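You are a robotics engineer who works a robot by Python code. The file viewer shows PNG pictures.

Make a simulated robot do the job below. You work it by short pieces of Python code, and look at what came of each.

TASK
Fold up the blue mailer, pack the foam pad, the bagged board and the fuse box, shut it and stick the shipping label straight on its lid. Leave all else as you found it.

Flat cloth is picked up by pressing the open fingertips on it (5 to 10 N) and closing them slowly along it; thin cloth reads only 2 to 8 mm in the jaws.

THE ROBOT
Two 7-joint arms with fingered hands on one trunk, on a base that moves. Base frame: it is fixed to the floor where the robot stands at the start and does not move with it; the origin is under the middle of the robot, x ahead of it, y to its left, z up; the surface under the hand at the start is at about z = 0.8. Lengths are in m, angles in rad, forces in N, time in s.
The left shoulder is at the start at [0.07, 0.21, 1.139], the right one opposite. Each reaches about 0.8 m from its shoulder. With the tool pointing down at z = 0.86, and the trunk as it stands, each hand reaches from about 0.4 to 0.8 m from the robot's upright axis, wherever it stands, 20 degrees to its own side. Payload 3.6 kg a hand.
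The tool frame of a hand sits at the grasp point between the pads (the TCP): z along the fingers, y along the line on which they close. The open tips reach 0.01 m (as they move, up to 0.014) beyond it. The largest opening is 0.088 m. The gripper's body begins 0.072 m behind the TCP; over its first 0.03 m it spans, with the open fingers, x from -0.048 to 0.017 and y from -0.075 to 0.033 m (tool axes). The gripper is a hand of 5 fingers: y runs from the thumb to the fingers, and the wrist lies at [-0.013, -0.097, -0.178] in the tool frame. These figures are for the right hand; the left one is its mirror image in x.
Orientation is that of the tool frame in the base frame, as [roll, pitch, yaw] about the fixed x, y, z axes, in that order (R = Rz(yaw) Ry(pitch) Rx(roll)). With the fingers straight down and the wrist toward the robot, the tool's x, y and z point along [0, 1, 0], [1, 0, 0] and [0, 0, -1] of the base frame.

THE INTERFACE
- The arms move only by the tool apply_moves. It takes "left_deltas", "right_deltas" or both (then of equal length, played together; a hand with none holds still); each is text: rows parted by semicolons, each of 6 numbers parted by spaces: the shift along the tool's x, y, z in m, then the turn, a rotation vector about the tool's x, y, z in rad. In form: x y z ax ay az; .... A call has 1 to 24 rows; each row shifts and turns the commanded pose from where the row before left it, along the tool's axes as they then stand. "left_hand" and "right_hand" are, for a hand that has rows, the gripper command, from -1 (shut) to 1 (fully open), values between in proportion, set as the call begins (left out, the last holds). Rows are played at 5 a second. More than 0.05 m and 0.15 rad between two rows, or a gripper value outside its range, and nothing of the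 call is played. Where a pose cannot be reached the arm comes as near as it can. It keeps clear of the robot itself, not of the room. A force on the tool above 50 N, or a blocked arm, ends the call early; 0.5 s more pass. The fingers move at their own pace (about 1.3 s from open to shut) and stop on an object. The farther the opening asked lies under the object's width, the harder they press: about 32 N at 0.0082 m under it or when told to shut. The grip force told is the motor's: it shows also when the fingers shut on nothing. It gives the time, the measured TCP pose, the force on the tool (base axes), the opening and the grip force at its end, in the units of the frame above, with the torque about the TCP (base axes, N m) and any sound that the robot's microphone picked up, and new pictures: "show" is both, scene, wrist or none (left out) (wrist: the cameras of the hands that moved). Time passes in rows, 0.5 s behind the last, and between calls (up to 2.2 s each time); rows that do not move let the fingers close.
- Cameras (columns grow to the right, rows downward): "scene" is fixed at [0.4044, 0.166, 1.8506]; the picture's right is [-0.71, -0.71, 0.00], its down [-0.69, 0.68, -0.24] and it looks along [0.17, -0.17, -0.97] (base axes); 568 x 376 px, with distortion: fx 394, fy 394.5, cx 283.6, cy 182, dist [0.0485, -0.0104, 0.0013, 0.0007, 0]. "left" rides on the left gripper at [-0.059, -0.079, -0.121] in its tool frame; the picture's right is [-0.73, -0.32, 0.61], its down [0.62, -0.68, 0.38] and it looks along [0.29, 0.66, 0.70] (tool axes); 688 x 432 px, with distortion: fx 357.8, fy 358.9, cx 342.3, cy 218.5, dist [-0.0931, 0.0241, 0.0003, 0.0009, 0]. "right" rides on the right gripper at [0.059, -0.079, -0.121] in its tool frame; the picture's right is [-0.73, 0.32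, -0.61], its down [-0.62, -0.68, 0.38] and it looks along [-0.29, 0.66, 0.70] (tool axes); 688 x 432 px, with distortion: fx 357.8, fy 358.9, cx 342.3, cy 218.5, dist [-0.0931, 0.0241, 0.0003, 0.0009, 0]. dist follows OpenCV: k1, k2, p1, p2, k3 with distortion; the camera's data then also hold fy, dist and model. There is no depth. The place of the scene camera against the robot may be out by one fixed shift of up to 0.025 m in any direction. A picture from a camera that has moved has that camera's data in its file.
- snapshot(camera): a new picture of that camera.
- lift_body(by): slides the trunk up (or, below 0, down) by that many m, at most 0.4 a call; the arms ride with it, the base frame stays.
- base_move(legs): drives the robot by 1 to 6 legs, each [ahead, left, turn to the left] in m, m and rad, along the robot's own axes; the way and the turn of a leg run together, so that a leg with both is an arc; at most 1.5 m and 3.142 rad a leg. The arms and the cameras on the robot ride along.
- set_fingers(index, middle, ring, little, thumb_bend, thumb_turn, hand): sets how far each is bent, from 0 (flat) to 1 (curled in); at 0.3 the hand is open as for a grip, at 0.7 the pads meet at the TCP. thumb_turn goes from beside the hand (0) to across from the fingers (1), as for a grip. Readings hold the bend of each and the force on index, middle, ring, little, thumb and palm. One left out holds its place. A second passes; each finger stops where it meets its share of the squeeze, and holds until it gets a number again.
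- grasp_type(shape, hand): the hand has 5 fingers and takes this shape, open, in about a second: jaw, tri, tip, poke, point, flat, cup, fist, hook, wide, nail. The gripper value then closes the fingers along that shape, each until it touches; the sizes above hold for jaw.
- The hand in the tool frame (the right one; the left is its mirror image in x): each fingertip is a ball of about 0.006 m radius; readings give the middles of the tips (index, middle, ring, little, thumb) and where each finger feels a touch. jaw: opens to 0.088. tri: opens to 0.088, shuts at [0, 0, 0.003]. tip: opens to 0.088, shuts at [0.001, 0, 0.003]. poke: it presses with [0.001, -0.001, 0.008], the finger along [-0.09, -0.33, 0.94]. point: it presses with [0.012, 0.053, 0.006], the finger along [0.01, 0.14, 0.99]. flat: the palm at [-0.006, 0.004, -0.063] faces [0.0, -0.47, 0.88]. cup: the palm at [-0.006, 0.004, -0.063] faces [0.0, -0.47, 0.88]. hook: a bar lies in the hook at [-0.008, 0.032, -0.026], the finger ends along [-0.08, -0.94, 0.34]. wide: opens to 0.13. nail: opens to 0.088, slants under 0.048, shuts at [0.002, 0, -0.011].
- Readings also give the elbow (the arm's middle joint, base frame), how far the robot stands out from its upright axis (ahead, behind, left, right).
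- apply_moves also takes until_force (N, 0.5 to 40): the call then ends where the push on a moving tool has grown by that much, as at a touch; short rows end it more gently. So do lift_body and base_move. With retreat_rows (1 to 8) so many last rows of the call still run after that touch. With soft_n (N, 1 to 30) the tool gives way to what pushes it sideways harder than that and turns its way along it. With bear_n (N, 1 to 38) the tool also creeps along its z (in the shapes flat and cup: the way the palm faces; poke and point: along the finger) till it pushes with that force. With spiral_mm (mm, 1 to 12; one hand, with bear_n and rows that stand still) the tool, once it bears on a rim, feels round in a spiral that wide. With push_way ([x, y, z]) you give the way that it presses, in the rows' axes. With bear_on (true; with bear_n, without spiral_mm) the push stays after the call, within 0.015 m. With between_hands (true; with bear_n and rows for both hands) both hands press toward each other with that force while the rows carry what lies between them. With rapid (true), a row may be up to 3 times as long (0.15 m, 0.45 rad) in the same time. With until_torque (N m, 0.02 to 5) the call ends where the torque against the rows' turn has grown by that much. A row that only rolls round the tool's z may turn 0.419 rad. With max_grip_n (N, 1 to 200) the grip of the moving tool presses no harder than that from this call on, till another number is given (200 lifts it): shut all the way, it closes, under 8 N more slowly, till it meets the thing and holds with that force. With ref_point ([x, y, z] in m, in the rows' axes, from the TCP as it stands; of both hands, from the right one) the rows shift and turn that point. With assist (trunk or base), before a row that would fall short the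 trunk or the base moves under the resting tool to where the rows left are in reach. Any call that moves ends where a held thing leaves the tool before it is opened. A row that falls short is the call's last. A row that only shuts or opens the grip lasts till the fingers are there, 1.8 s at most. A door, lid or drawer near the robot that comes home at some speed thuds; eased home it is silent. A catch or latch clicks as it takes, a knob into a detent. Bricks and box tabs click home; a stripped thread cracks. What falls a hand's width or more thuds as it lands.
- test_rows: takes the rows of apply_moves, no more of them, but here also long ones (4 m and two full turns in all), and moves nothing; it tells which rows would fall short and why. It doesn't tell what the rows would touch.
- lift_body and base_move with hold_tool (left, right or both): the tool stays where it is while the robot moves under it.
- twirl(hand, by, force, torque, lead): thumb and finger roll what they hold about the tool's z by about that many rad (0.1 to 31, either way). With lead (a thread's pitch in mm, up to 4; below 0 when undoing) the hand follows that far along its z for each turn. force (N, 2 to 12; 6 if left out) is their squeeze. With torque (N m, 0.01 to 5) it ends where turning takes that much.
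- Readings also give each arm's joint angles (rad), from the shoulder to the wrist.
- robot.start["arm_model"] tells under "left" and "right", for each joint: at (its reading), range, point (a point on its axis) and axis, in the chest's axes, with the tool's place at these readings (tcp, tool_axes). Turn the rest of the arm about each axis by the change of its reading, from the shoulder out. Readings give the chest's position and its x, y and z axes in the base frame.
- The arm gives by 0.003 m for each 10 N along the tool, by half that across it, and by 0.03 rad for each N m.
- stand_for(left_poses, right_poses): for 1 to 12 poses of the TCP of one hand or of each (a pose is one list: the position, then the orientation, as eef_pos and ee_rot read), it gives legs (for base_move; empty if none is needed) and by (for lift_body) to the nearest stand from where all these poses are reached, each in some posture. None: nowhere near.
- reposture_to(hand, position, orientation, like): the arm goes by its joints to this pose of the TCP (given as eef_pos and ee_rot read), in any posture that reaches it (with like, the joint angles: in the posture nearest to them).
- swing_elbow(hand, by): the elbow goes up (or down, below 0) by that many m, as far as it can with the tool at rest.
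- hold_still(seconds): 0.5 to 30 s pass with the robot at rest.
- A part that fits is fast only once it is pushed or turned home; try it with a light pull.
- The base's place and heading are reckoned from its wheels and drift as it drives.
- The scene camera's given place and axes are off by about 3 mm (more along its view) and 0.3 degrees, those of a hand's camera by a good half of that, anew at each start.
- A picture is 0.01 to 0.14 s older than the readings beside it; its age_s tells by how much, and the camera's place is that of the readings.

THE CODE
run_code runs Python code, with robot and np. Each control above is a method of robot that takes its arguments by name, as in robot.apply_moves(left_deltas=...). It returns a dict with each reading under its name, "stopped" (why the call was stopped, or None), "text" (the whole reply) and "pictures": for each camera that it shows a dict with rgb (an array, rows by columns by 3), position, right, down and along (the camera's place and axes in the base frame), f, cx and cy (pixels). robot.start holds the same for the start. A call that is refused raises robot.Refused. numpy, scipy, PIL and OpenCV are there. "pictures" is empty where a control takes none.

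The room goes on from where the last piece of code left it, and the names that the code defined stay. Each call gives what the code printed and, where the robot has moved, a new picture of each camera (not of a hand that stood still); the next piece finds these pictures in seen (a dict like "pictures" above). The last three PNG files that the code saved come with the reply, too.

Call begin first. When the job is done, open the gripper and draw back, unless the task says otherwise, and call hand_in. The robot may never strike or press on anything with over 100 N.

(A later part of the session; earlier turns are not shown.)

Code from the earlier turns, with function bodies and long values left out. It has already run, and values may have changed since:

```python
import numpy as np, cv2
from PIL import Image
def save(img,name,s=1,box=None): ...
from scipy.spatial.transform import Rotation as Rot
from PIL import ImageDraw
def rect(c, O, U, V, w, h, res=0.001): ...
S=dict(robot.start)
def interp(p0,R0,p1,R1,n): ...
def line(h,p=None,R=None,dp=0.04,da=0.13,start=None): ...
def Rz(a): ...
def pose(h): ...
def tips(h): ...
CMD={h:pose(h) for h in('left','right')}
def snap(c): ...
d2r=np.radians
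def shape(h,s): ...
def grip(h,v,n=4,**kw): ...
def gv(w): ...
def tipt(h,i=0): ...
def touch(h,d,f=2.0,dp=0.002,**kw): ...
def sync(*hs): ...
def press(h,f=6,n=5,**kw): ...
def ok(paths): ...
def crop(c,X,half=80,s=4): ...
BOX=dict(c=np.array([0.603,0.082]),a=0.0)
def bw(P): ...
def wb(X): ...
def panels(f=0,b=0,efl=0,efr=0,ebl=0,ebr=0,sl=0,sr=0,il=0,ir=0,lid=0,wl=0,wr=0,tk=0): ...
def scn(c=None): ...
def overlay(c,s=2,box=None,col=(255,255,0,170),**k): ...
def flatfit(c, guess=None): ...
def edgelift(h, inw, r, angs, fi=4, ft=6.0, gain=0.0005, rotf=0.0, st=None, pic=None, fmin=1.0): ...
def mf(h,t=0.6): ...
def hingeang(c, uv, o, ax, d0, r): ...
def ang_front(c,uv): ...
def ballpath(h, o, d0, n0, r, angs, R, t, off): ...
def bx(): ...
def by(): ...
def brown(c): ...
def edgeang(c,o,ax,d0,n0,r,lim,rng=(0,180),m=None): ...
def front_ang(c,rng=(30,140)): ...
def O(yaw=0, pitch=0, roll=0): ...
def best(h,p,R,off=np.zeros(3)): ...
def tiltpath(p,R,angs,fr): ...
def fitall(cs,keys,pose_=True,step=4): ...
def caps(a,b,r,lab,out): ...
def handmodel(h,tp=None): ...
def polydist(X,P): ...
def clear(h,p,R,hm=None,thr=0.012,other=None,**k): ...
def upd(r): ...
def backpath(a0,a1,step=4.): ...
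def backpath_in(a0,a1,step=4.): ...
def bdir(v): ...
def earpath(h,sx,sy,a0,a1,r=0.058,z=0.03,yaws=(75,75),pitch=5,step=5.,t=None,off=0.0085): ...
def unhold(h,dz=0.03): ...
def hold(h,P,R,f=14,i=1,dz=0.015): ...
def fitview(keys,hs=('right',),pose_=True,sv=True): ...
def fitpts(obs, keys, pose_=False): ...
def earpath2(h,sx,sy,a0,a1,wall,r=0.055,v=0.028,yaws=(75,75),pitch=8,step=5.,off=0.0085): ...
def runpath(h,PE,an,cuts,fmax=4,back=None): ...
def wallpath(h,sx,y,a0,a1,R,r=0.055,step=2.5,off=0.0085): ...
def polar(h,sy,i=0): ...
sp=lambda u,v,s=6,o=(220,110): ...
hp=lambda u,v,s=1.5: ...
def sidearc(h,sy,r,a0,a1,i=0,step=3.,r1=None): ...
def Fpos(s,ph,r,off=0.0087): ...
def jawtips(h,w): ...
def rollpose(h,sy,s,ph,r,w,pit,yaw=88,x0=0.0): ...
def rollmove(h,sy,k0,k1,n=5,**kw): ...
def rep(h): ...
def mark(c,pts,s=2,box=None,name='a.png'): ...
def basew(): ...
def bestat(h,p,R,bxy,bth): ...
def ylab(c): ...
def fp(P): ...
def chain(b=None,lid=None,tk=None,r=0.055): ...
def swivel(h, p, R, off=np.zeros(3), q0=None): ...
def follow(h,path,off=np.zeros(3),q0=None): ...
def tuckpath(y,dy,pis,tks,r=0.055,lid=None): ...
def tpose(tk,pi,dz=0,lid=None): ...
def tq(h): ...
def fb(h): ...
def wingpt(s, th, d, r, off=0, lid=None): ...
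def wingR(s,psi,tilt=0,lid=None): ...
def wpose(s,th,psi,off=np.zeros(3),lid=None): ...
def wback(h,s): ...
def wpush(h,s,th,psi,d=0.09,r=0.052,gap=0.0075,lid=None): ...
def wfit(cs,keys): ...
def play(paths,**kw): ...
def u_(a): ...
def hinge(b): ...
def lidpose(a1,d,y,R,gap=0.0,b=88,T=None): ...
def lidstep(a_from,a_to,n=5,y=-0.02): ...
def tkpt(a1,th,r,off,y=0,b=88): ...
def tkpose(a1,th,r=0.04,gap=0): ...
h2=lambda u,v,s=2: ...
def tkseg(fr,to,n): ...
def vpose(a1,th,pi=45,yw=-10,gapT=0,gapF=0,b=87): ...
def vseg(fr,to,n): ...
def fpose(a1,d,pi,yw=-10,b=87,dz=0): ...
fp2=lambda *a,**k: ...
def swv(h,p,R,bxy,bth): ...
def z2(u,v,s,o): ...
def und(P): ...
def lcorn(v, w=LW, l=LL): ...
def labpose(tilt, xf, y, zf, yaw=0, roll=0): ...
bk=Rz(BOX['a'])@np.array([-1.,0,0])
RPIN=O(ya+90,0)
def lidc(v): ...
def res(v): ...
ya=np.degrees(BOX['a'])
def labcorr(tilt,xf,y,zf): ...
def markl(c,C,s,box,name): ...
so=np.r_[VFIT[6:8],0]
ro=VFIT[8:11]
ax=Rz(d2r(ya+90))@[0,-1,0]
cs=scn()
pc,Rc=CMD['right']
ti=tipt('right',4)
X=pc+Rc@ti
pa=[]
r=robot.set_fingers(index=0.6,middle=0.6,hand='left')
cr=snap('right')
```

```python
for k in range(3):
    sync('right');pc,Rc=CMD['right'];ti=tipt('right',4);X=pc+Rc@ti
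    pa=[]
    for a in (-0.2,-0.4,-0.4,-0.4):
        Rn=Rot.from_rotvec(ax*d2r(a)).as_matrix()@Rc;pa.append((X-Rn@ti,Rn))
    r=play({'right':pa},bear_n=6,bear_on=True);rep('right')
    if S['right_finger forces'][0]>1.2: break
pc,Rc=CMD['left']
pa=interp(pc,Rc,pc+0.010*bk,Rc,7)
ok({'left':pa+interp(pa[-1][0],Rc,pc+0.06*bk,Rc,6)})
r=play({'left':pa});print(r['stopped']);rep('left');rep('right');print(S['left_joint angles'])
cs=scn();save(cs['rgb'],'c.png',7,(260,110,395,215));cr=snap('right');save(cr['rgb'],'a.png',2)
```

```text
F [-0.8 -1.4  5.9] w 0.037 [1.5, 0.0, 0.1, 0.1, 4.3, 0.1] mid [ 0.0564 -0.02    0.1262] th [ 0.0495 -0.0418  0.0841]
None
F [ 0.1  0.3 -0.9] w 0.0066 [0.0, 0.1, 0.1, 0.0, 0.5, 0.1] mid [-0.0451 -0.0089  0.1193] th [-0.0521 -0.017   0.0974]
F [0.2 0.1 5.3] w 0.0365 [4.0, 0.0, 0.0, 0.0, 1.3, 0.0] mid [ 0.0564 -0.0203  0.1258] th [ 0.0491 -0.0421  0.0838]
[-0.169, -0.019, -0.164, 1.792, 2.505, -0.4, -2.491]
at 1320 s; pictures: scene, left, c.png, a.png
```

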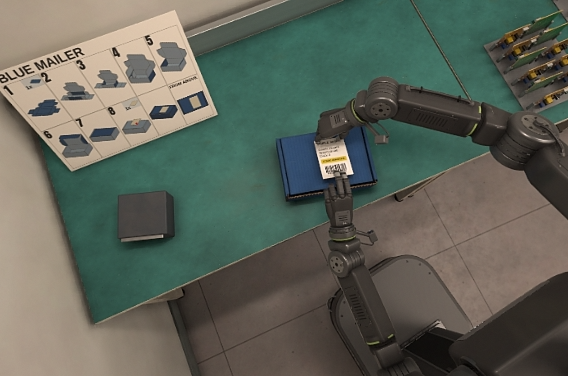

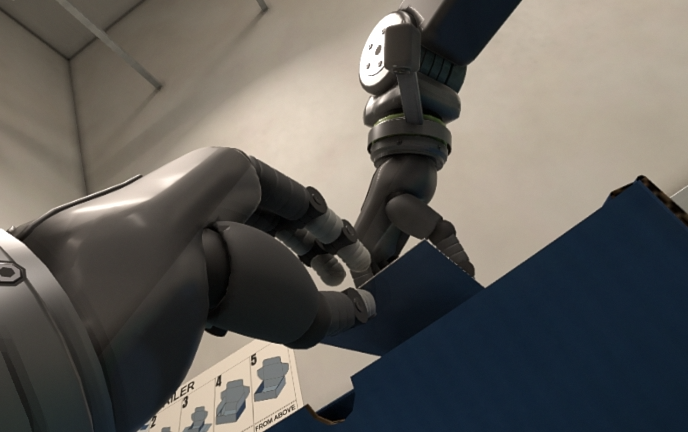

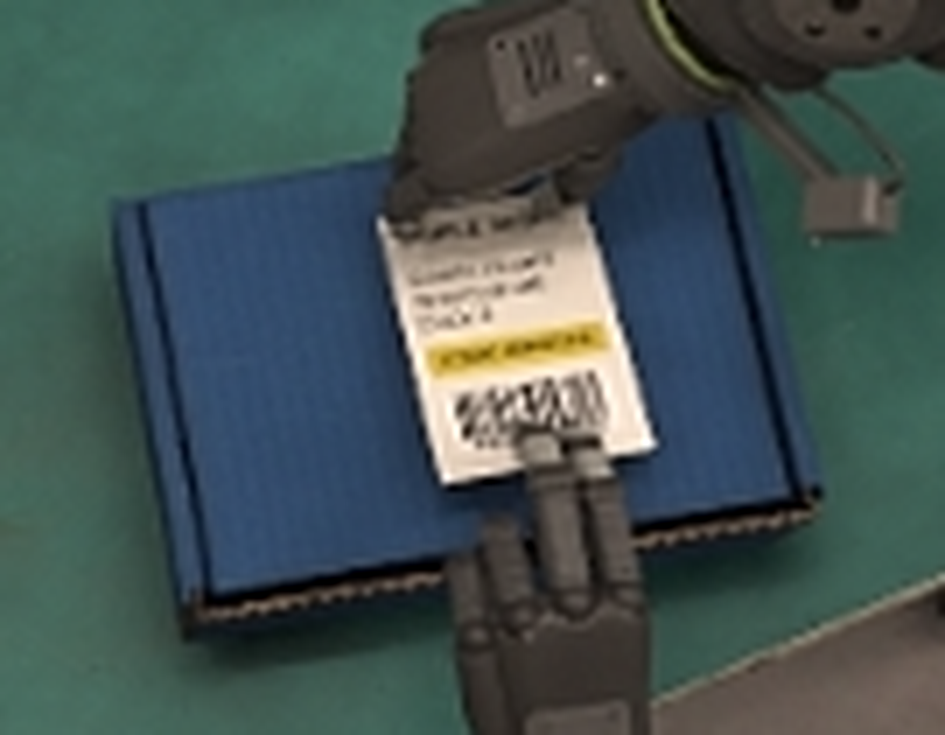

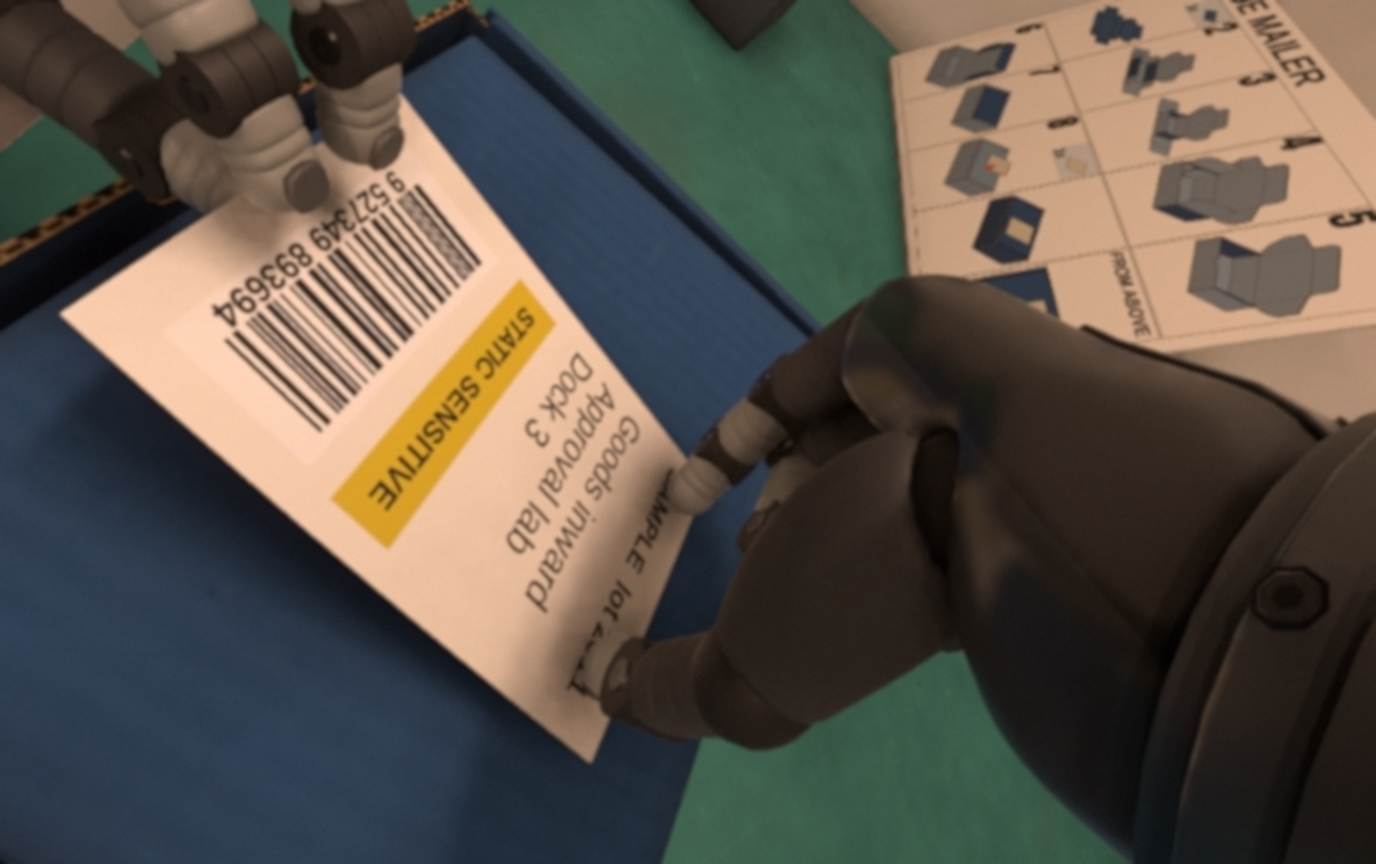

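```python
pc,Rc=CMD['left']
pa=interp(pc,Rc,pc+0.016*bk-[0,0,0.003],Rc,14)+[(pc+0.016*bk-[0,0,0.003],Rc)]*2
print(clear('left',*pa[-1],thr=0.02,other=False))
r=play({'left':pa});print(r['stopped'],r['text'][-300:] if 'heard' in r['text'] else '');rep('left');rep('right');print(wb(tips('right'))[[0,4]].round(4))
cs=scn();save(cs['rgb'],'c.png',7,(260,110,395,215));cr=snap('right');save(cr['rgb'],'a.png',2)
```

```text
front/thumb1 4, lid/thumb1 14, tuck/thumb1 14
None 
F [ 0.2  0.8 -0.2] w 0.0086 [0.0, 0.0, 0.1, 0.0, 0.0, 0.0] mid [-0.0611 -0.0073  0.1168] th [-0.0694 -0.0169  0.0949]
F [ 0.7 -0.5  6.1] w 0.0367 [2.7, 0.1, 0.1, 0.1, 2.9, 0.0] mid [ 0.0561 -0.0196  0.1231] th [ 0.0496 -0.0422  0.081 ]
[[ 0.0487  0.0074  0.0799]
 [ 0.0496 -0.0422  0.081 ]]
at 1323 s; pictures: scene, right, left, c.png, a.png
```

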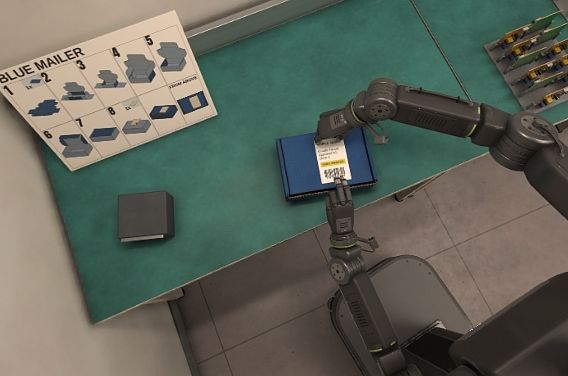

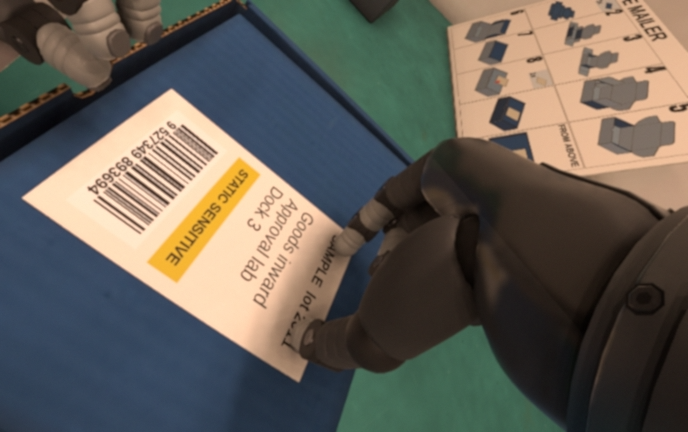

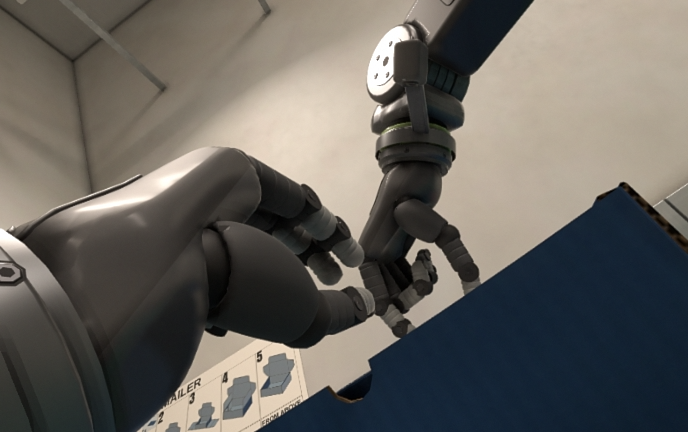

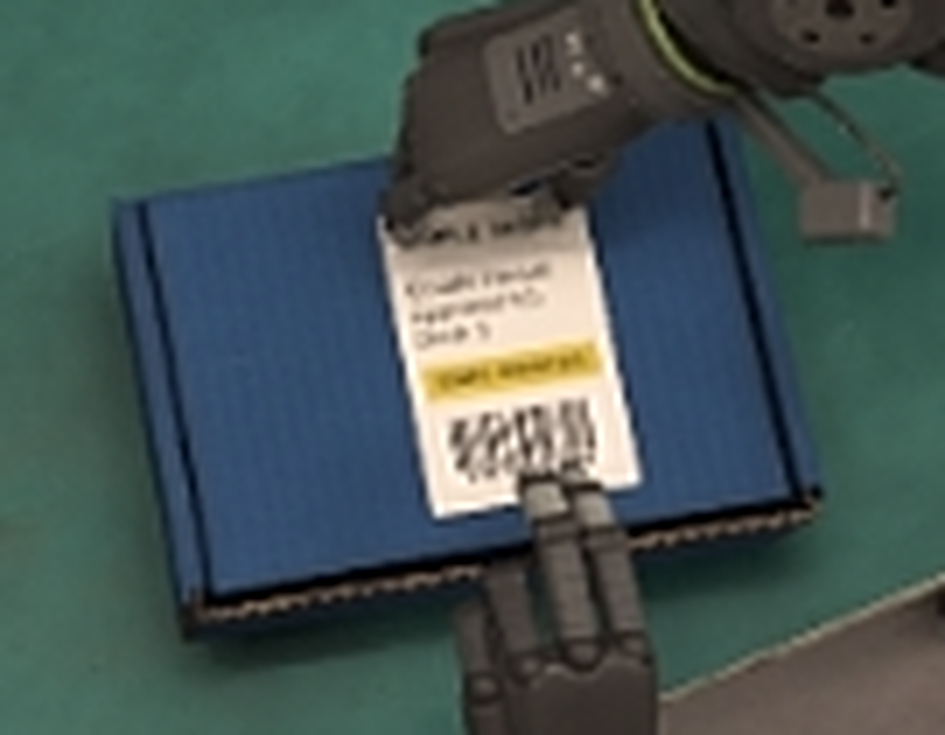

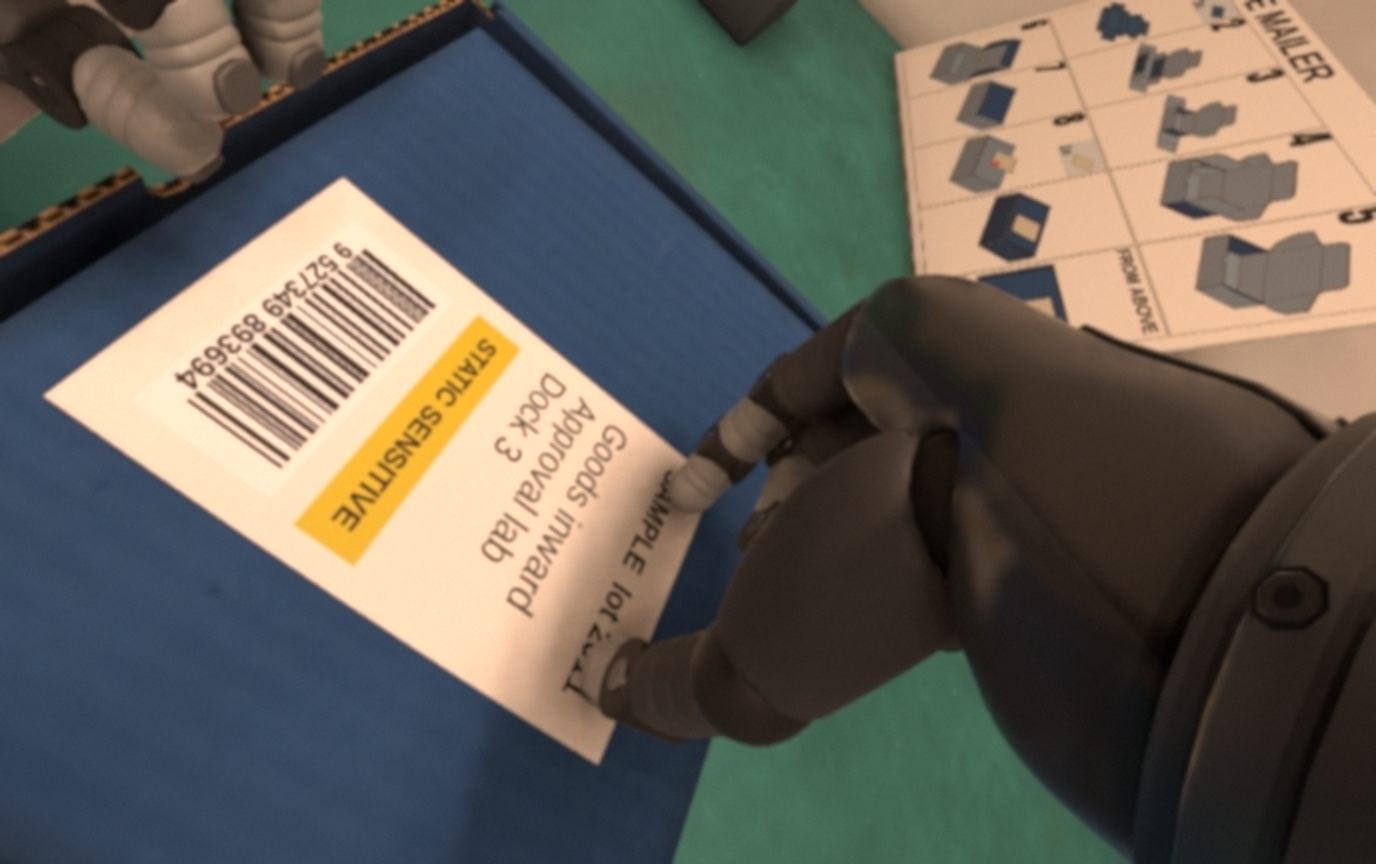

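```python
pc,Rc=CMD['left']
p1=pc+0.02*bk+[0,0,0.02];p2=np.array([0.45,0.26,0.99])
pa=interp(pc,Rc,p1,Rc,4)+interp(p1,Rc,p2,Rc,12)
ok({'left':pa});r=play({'left':pa});print(r['stopped']);rep('left');rep('right');print(S['left_joint angles'])
cs=scn();cr=snap('right')
def rectb(c,off,z=0.0735,res=0.00025):
    c=dict(c);c['position']=c['position']-off
    o=bw([0.1,0.13,0.0767+(0.1-0.079)*0.0483]);ex=Rz(BOX['a'])@[0,-1,0];ey=Rz(BOX['a'])@np.array([-1,0,-0.0483])
    im=Image.fromarray(rect(c,o,ex,ey,0.26,0.2,res));d=ImageDraw.Draw(im,'RGBA')
    for x in np.arange(-0.08,0.09,0.02): d.line([(0,(0.1-x)/res),(im.width,(0.1-x)/res)],fill=(255,0,0,70));d.text((2,(0.1-x)/res),'%.2f'%x)
    for y in np.arange(-0.12,0.13,0.02): d.line([((0.13-y)/res,0),((0.13-y)/res,im.height)],fill=(255,0,0,70));d.text(((0.13-y)/res,2),'%.2f'%y)
    return im
rectb(cs,so).save('a.png');rectb(cr,ro).save('b.png')
```

```text
None
F [-0.3  0.2  0.1] w 0.0086 [0.0, 0.0, 0.0, 0.0, 0.0, 0.0] mid [-0.1353  0.1666  0.202 ] th [-0.1436  0.1569  0.1801]
F [0.8 0.5 5.8] w 0.0351 [0.5, 0.0, 0.0, 0.0, 6.1, 0.0] mid [ 0.0554 -0.0184  0.1242] th [ 0.0493 -0.0406  0.0813]
[-0.25, 0.393, 0.202, 2.009, 2.447, -0.407, -1.88]
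at 1328 s; pictures: scene, left, a.png, b.png
```

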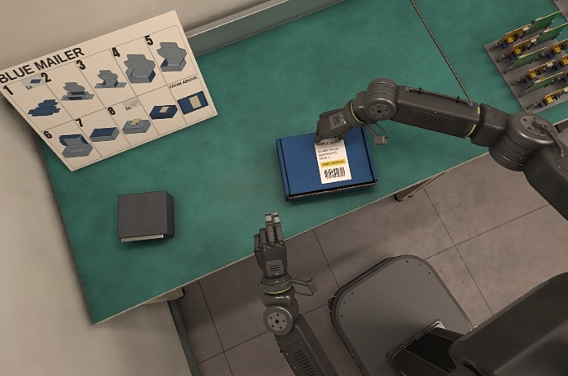

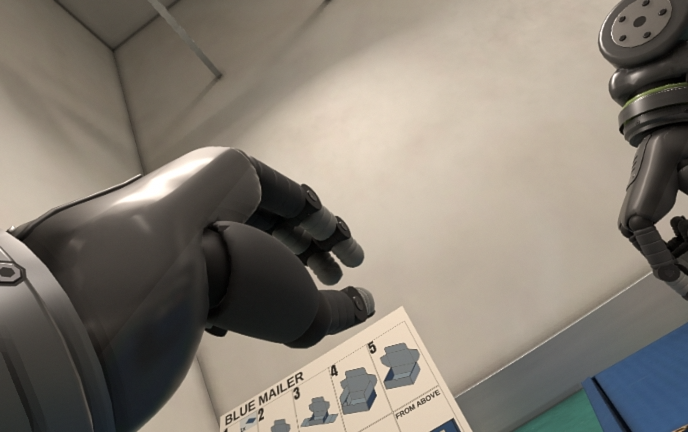

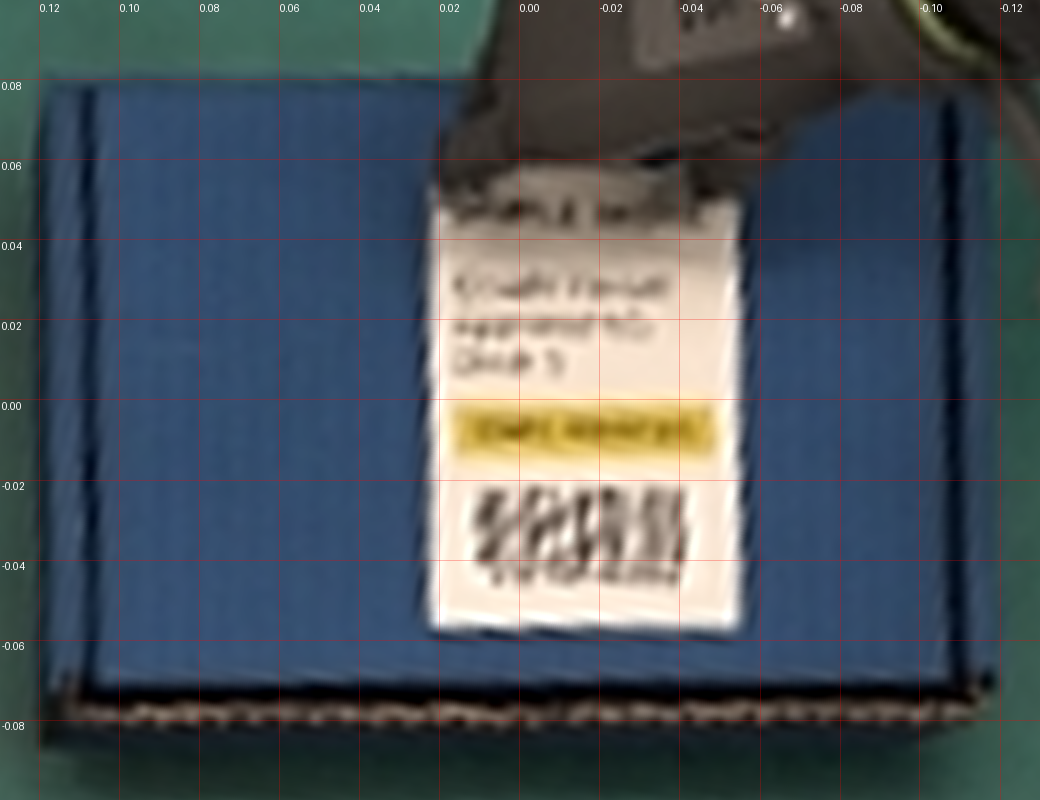

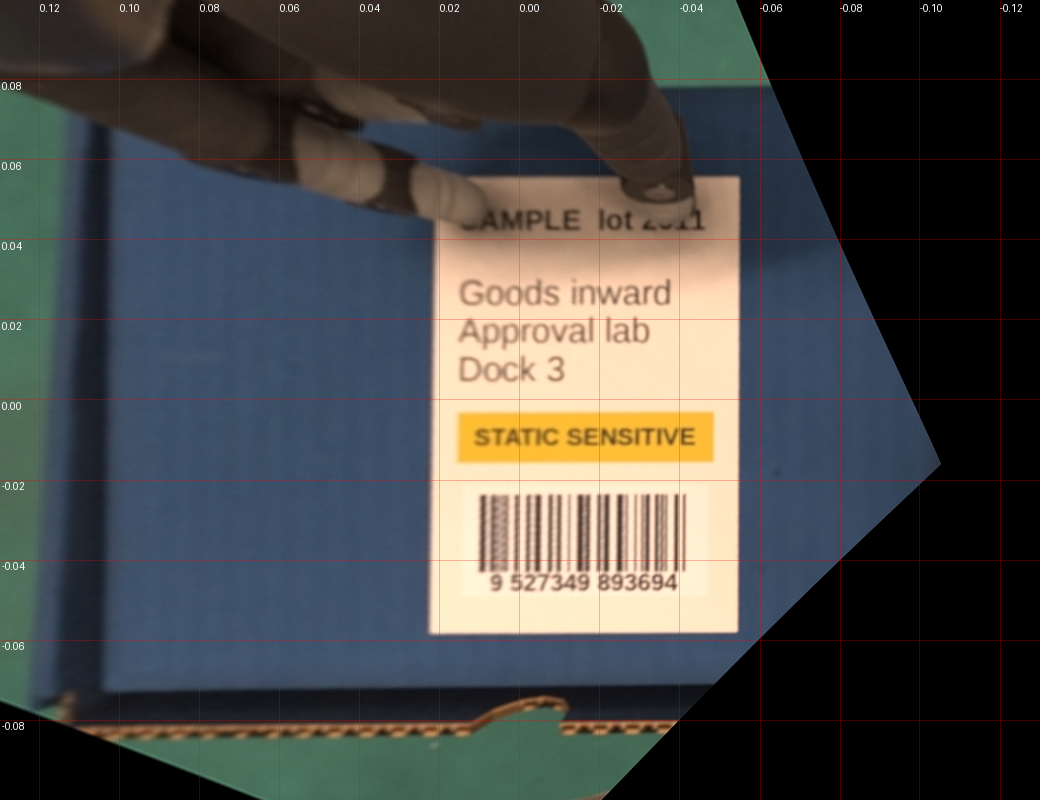

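```python
r=press('right',10,6);rep('right')
Rp=pose('right')[1]
def lidz(x): return 0.0767+(x-0.079)*0.0483
unhold('right',0.004)
for x,f in [(0.022,10),(-0.002,10),(-0.025,9),(-0.046,8)]:
    p=bw([x,-0.0165,lidz(x)+0.009+0.007])
    pa=line('right',p,Rp,0.01)+[(p,Rp)];ok({'right':pa});play({'right':pa})
    r=touch('right',[0,0,-0.012],3,0.0015)
    r=press('right',f,8);rep('right');print(x,wb(tips('right'))[[0,4]].round(4),round(lidz(x)+0.006,4),[l for l in r['text'].split('\n') if 'heard' in l])
    unhold('right',0.004)
cs=scn();cr=snap('right');rectb(cs,so).save('a.png');rectb(cr,ro).save('b.png')
```

```text
F [-0.3  0.4 10.7] w 0.0373 [3.9, 0.0, 0.0, 0.0, 6.2, 0.0] mid [ 0.056  -0.0188  0.1225] th [ 0.0487 -0.0405  0.0803]
>> stopped in row 7 (right hand): the force on the tool changed by as much as was asked; the commanded pose now lies on the row's line, as far along as the tool got
F [ 0.6 -0.4 10.3] w 0.036 [4.5, 0.0, 0.0, 0.0, 5.9, 0.0] mid [ 0.0298 -0.0189  0.1225] th [ 0.023  -0.0401  0.0809]
0.022 [[ 0.0216  0.0072  0.08  ]
 [ 0.023  -0.0401  0.0809]] 0.0799 []
>> stopped in row 7 (right hand): the force on the tool changed by as much as was asked; the commanded pose now lies on the row's line, as far along as the tool got
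F [-0.3 -1.3 11.5] w 0.0349 [0.0, 0.0, 0.0, 0.0, 11.3, 0.1] mid [ 0.0046 -0.0183  0.1221] th [-0.0032 -0.0395  0.0793]
-0.002 [[-0.0018  0.0086  0.0792]
 [-0.0032 -0.0395  0.0793]] 0.0788 []
>> stopped in row 8 (right hand): the force on the tool changed by as much as was asked; the commanded pose now lies on the row's line, as far along as the tool got
F [-1.1  1.8  9.7] w 0.0334 [3.7, 0.0, 0.0, 0.0, 6.1, 0.0] mid [-0.0174 -0.0186  0.1218] th [-0.0247 -0.0403  0.0798]
-0.025 [[-0.0239  0.0085  0.078 ]
 [-0.0247 -0.0403  0.0798]] 0.0777 []
>> stopped in row 7 (right hand): the force on the tool changed by as much as was asked; the commanded pose now lies on the row's line, as far along as the tool got
F [-0.1  0.3  7.4] w 0.0364 [2.3, 0.1, 0.0, 0.0, 5.7, 0.0] mid [-0.0385 -0.019   0.1192] th [-0.0459 -0.0402  0.0768]
-0.046 [[-0.0454  0.009   0.078 ]
 [-0.0459 -0.0402  0.0768]] 0.0767 []
at 1355 s; pictures: scene, right, a.png, b.png
```

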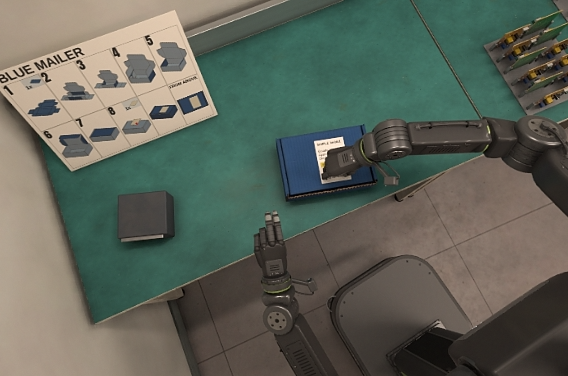

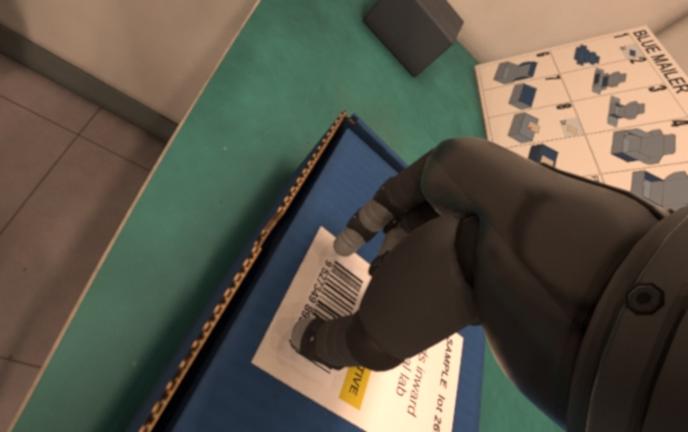

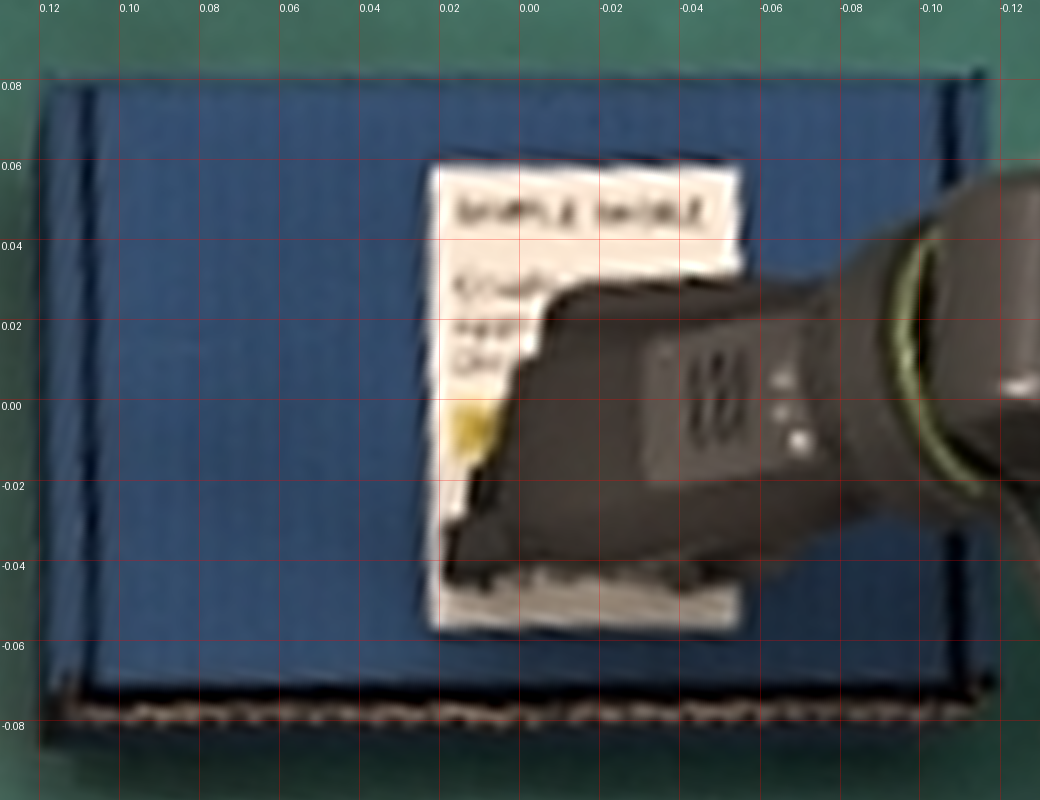

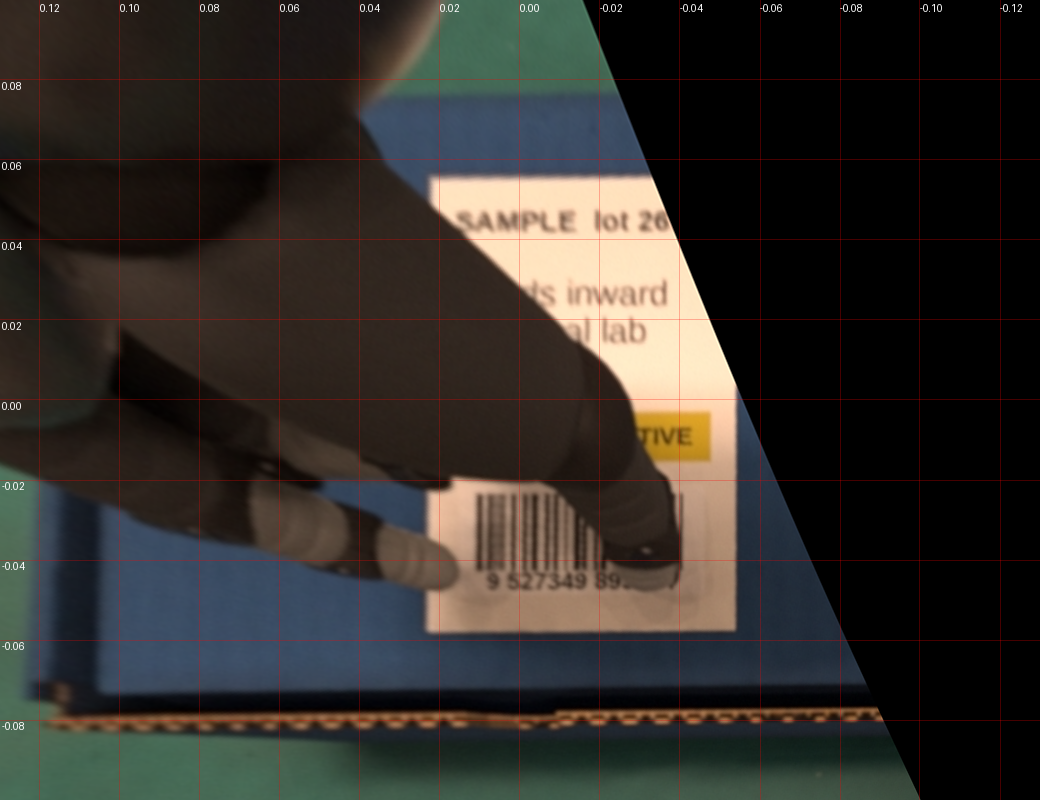

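```python
grip('right',gv(0.004),6);print(np.round(S['right_fingertips'],4)[[0,4]])
for x,f in [(-0.035,8),(0.035,12),(0.0,12)]:
    p=bw([x,-0.0165,lidz(x)+0.009+0.008])
    pa=line('right',p,Rp,0.015)+[(p,Rp)];ok({'right':pa});play({'right':pa})
    r=touch('right',[0,0,-0.013],3,0.0015)
    r=press('right',f,12);rep('right');print(x,wb(tips('right'))[[0,4]].round(4),round(lidz(x)+0.006,4))
    if x!=0: unhold('right',0.004)
csA=scn()
r=press('right',1.5,10);rep('right')
sync('right');pc,Rc=CMD['right'];print(wb(pc).round(4))
pa=interp(pc,Rc,pc+Rz(BOX['a'])@[0,-0.005,0],Rc,8)+[(pc+Rz(BOX['a'])@[0,-0.005,0],Rc)]*3
r=play({'right':pa},bear_n=1.5);rep('right');print(wb(pose('right')[0]).round(4))
unhold('right',0.03)
pv=bw([0.046,-0.11,0.17]);pa=line('right',pv,RPIN,0.02);ok({'right':pa});play({'right':pa})
cs=scn();cr=snap('right');rectb(cs,so).save('a.png');rectb(cr,ro).save('b.png');save(cr['rgb'],'c.png',2)
```

```text
[[ 0.0016  0.0086  0.0025]
 [-0.0006 -0.0093  0.0034]]
>> stopped in row 8 (right hand): the force on the tool changed by as much as was asked; the commanded pose now lies on the row's line, as far along as the tool got
F [0.  0.2 8.4] w 0.0044 [5.4, 0.0, 0.1, 0.0, 2.7, 0.0] mid [-0.0284 -0.0193  0.1191] th [-0.0355 -0.0248  0.0781]
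-0.035 [[-0.0372 -0.0085  0.0773]
 [-0.0355 -0.0248  0.0781]] 0.0772
>> stopped in row 9 (right hand): the force on the tool changed by as much as was asked; the commanded pose now lies on the row's line, as far along as the tool got
F [ 0.9 -1.6 12.4] w 0.0035 [4.5, 0.0, 0.0, 0.1, 7.6, 0.1] mid [ 0.041  -0.0213  0.1214] th [ 0.0346 -0.0257  0.0792]
0.035 [[ 0.0335 -0.0091  0.0787]
 [ 0.0346 -0.0257  0.0792]] 0.0806
>> stopped in row 9 (right hand): the force on the tool changed by as much as was asked; the commanded pose now lies on the row's line, as far along as the tool got
F [ 1.6 -0.3 11.2] w 0.0057 [6.6, 0.1, 0.0, 0.0, 5.1, 0.0] mid [ 0.0067 -0.0199  0.1202] th [-0.0003 -0.0249  0.0786]
0.0 [[-0.0014 -0.007   0.0785]
 [-0.0003 -0.0249  0.0786]] 0.0789
F [ 0.8 -0.   1.6] w 0.0057 [2.0, 0.0, 0.0, 0.0, 0.0, 0.0] mid [ 0.0062 -0.0212  0.1221] th [-0.0006 -0.0263  0.0805]
[-0.0009 -0.0173  0.0833]
F [0.2 0.3 0.6] w 0.0058 [0.9, 0.0, 0.0, 0.0, 0.0, 0.1] mid [ 0.0064 -0.0253  0.1204] th [-0.0005 -0.0304  0.0788]
[-0.0009 -0.0214  0.0817]
at 1385 s; pictures: scene, right, a.png, b.png, c.png
```

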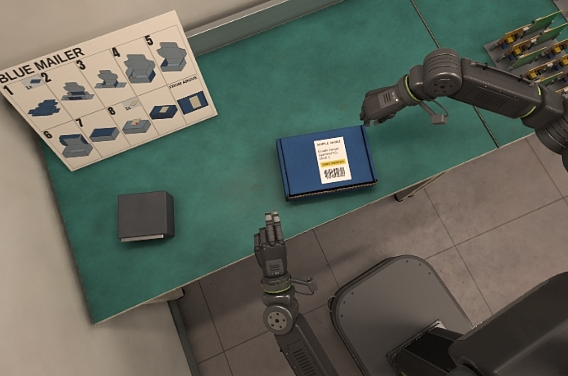

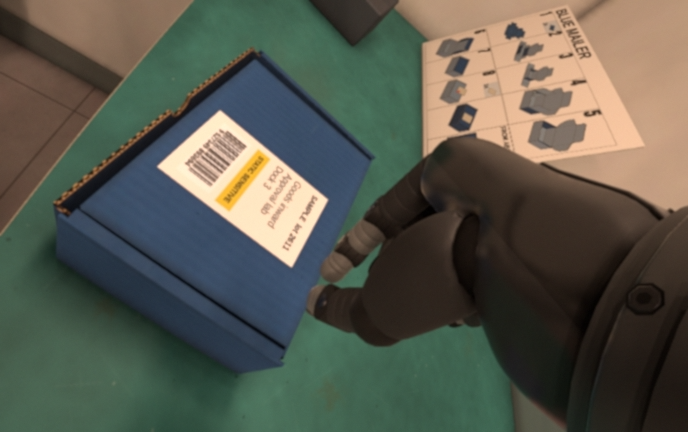

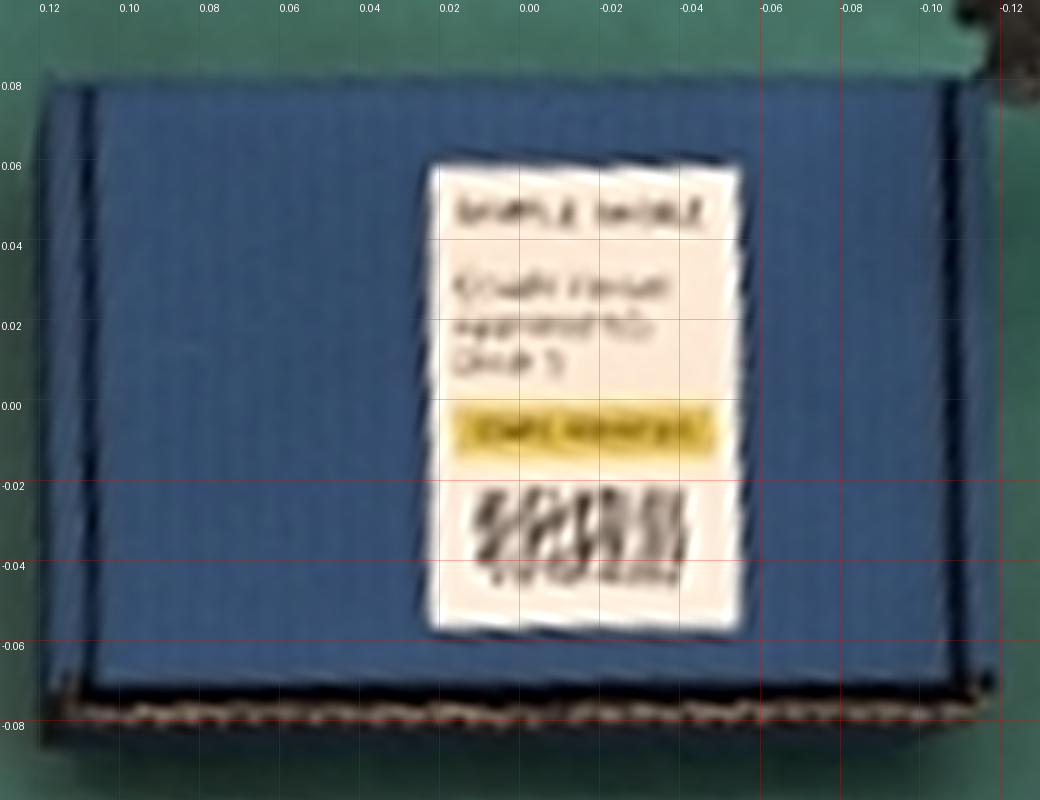

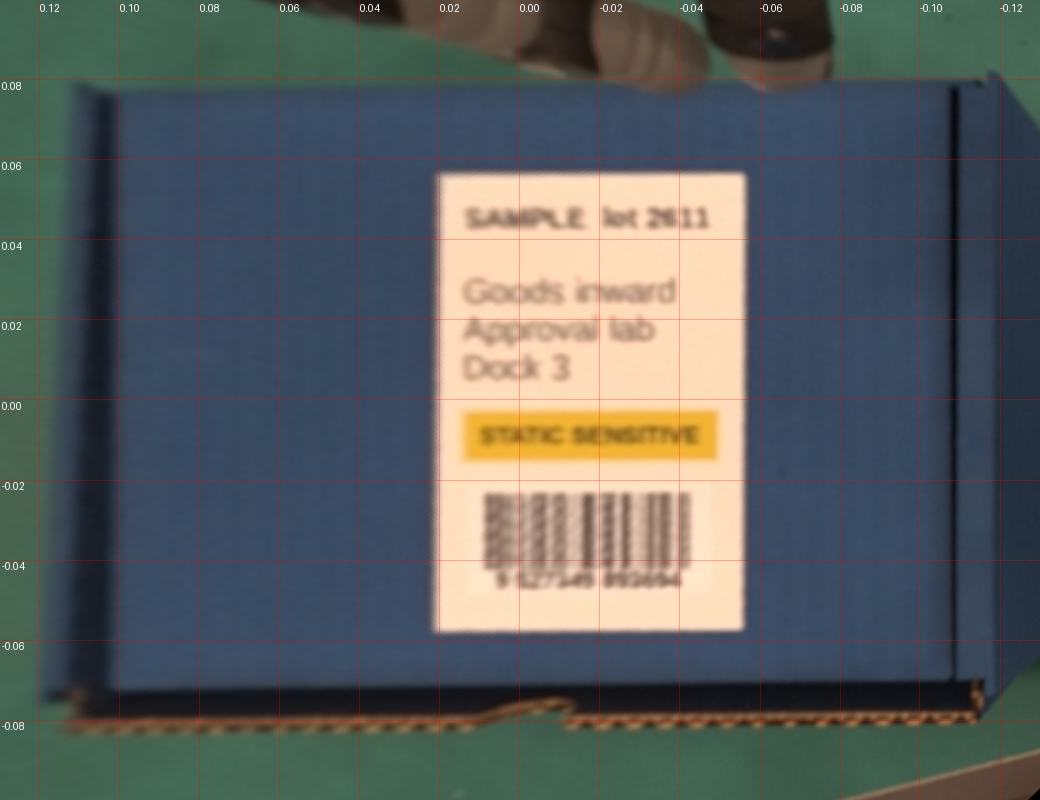

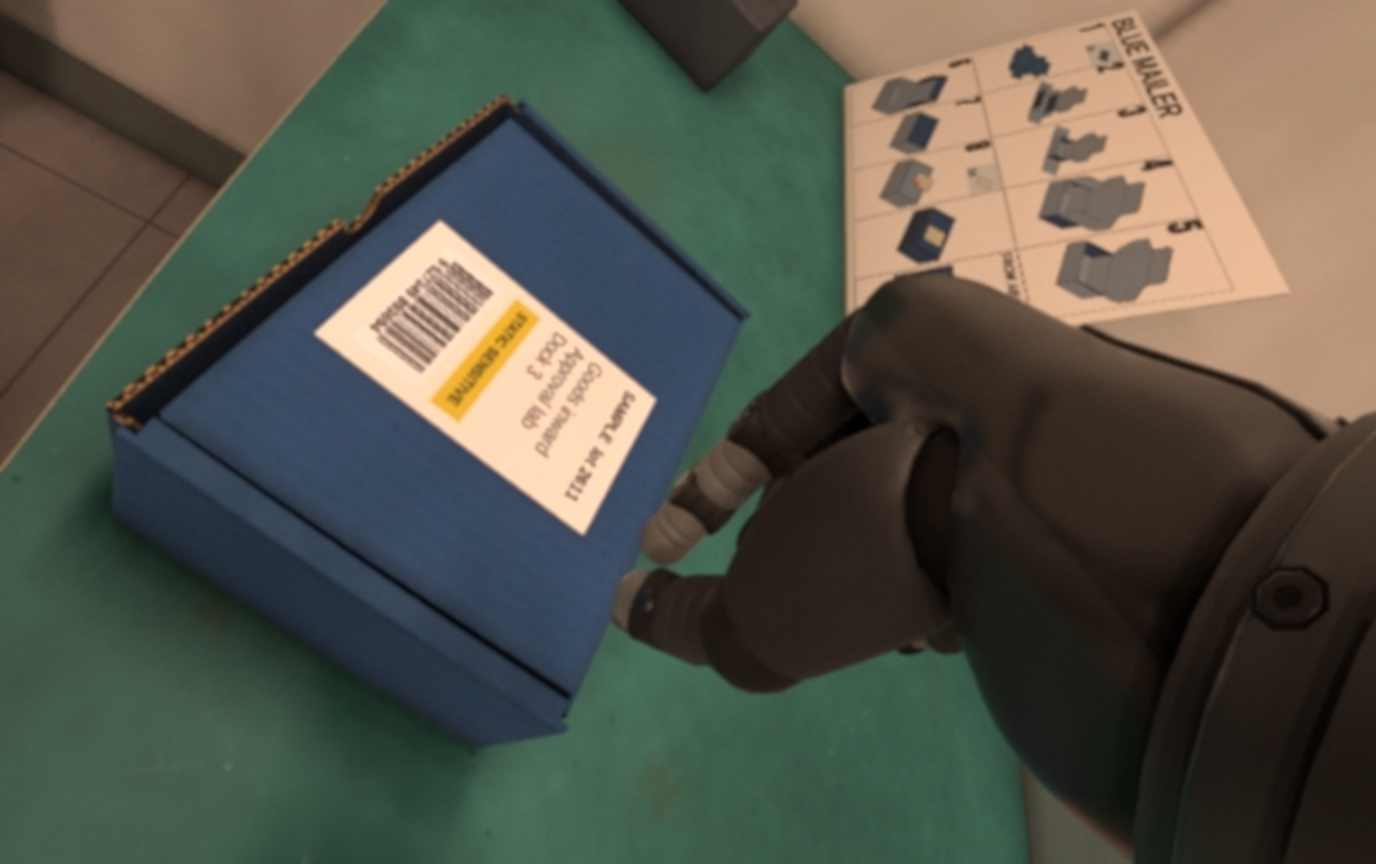

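```python
sync('left','right')
pa=line('right',np.array([0.46,-0.22,1.03]),O(ya+60,0),0.02);ok({'right':pa});play({'right':pa})
shape('right','jaw');shape('left','jaw')
sync('left','right')
grip('right',1.0,5);grip('left',1.0,5,max_grip_n=200)
pa=line('left',np.array([0.43,0.33,1.04]),None,0.02);ok({'left':pa});play({'left':pa})
c1=scn();r1=snap('right')
r=robot.hold_still(seconds=20);upd(r);print(r['stopped'],[l for l in r['text'].split('\n') if 'heard' in l])
c2=scn();r2=snap('right');rep('left');rep('right')
s0=robot.start['pictures']['scene']['rgb']
Image.fromarray(np.vstack([s0,c2['rgb']])).resize((1136,1504),Image.LANCZOS).save('a.png')
overlay(r2,2).save('b.png')
print(np.abs(cv2.GaussianBlur(c1['rgb'].astype(float)/c1['rgb'].mean(),(3,3),0)-cv2.GaussianBlur(c2['rgb'].astype(float)/c2['rgb'].mean(),(3,3),0))[115:210,270:385].max())
rectb(c2,so).save('c.png')
```

```text
None []
F [0.1 0.4 0.1] w 0.087 [0.0, 0.0, 0.0, 0.1, 0.0, 0.0] mid [-0.1617  0.226   0.2851] th [-0.1913  0.2159  0.1895]
F [0.2 0.7 0.6] w 0.0824 [0.1, 0.0, 0.0, 0.1, 0.0, 0.1] mid [ 0.0176 -0.272   0.2215] th [-0.0396 -0.3531  0.2239]
0.02457241152730827
at 1415 s; pictures: scene, right, left, a.png, b.png, c.png
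```

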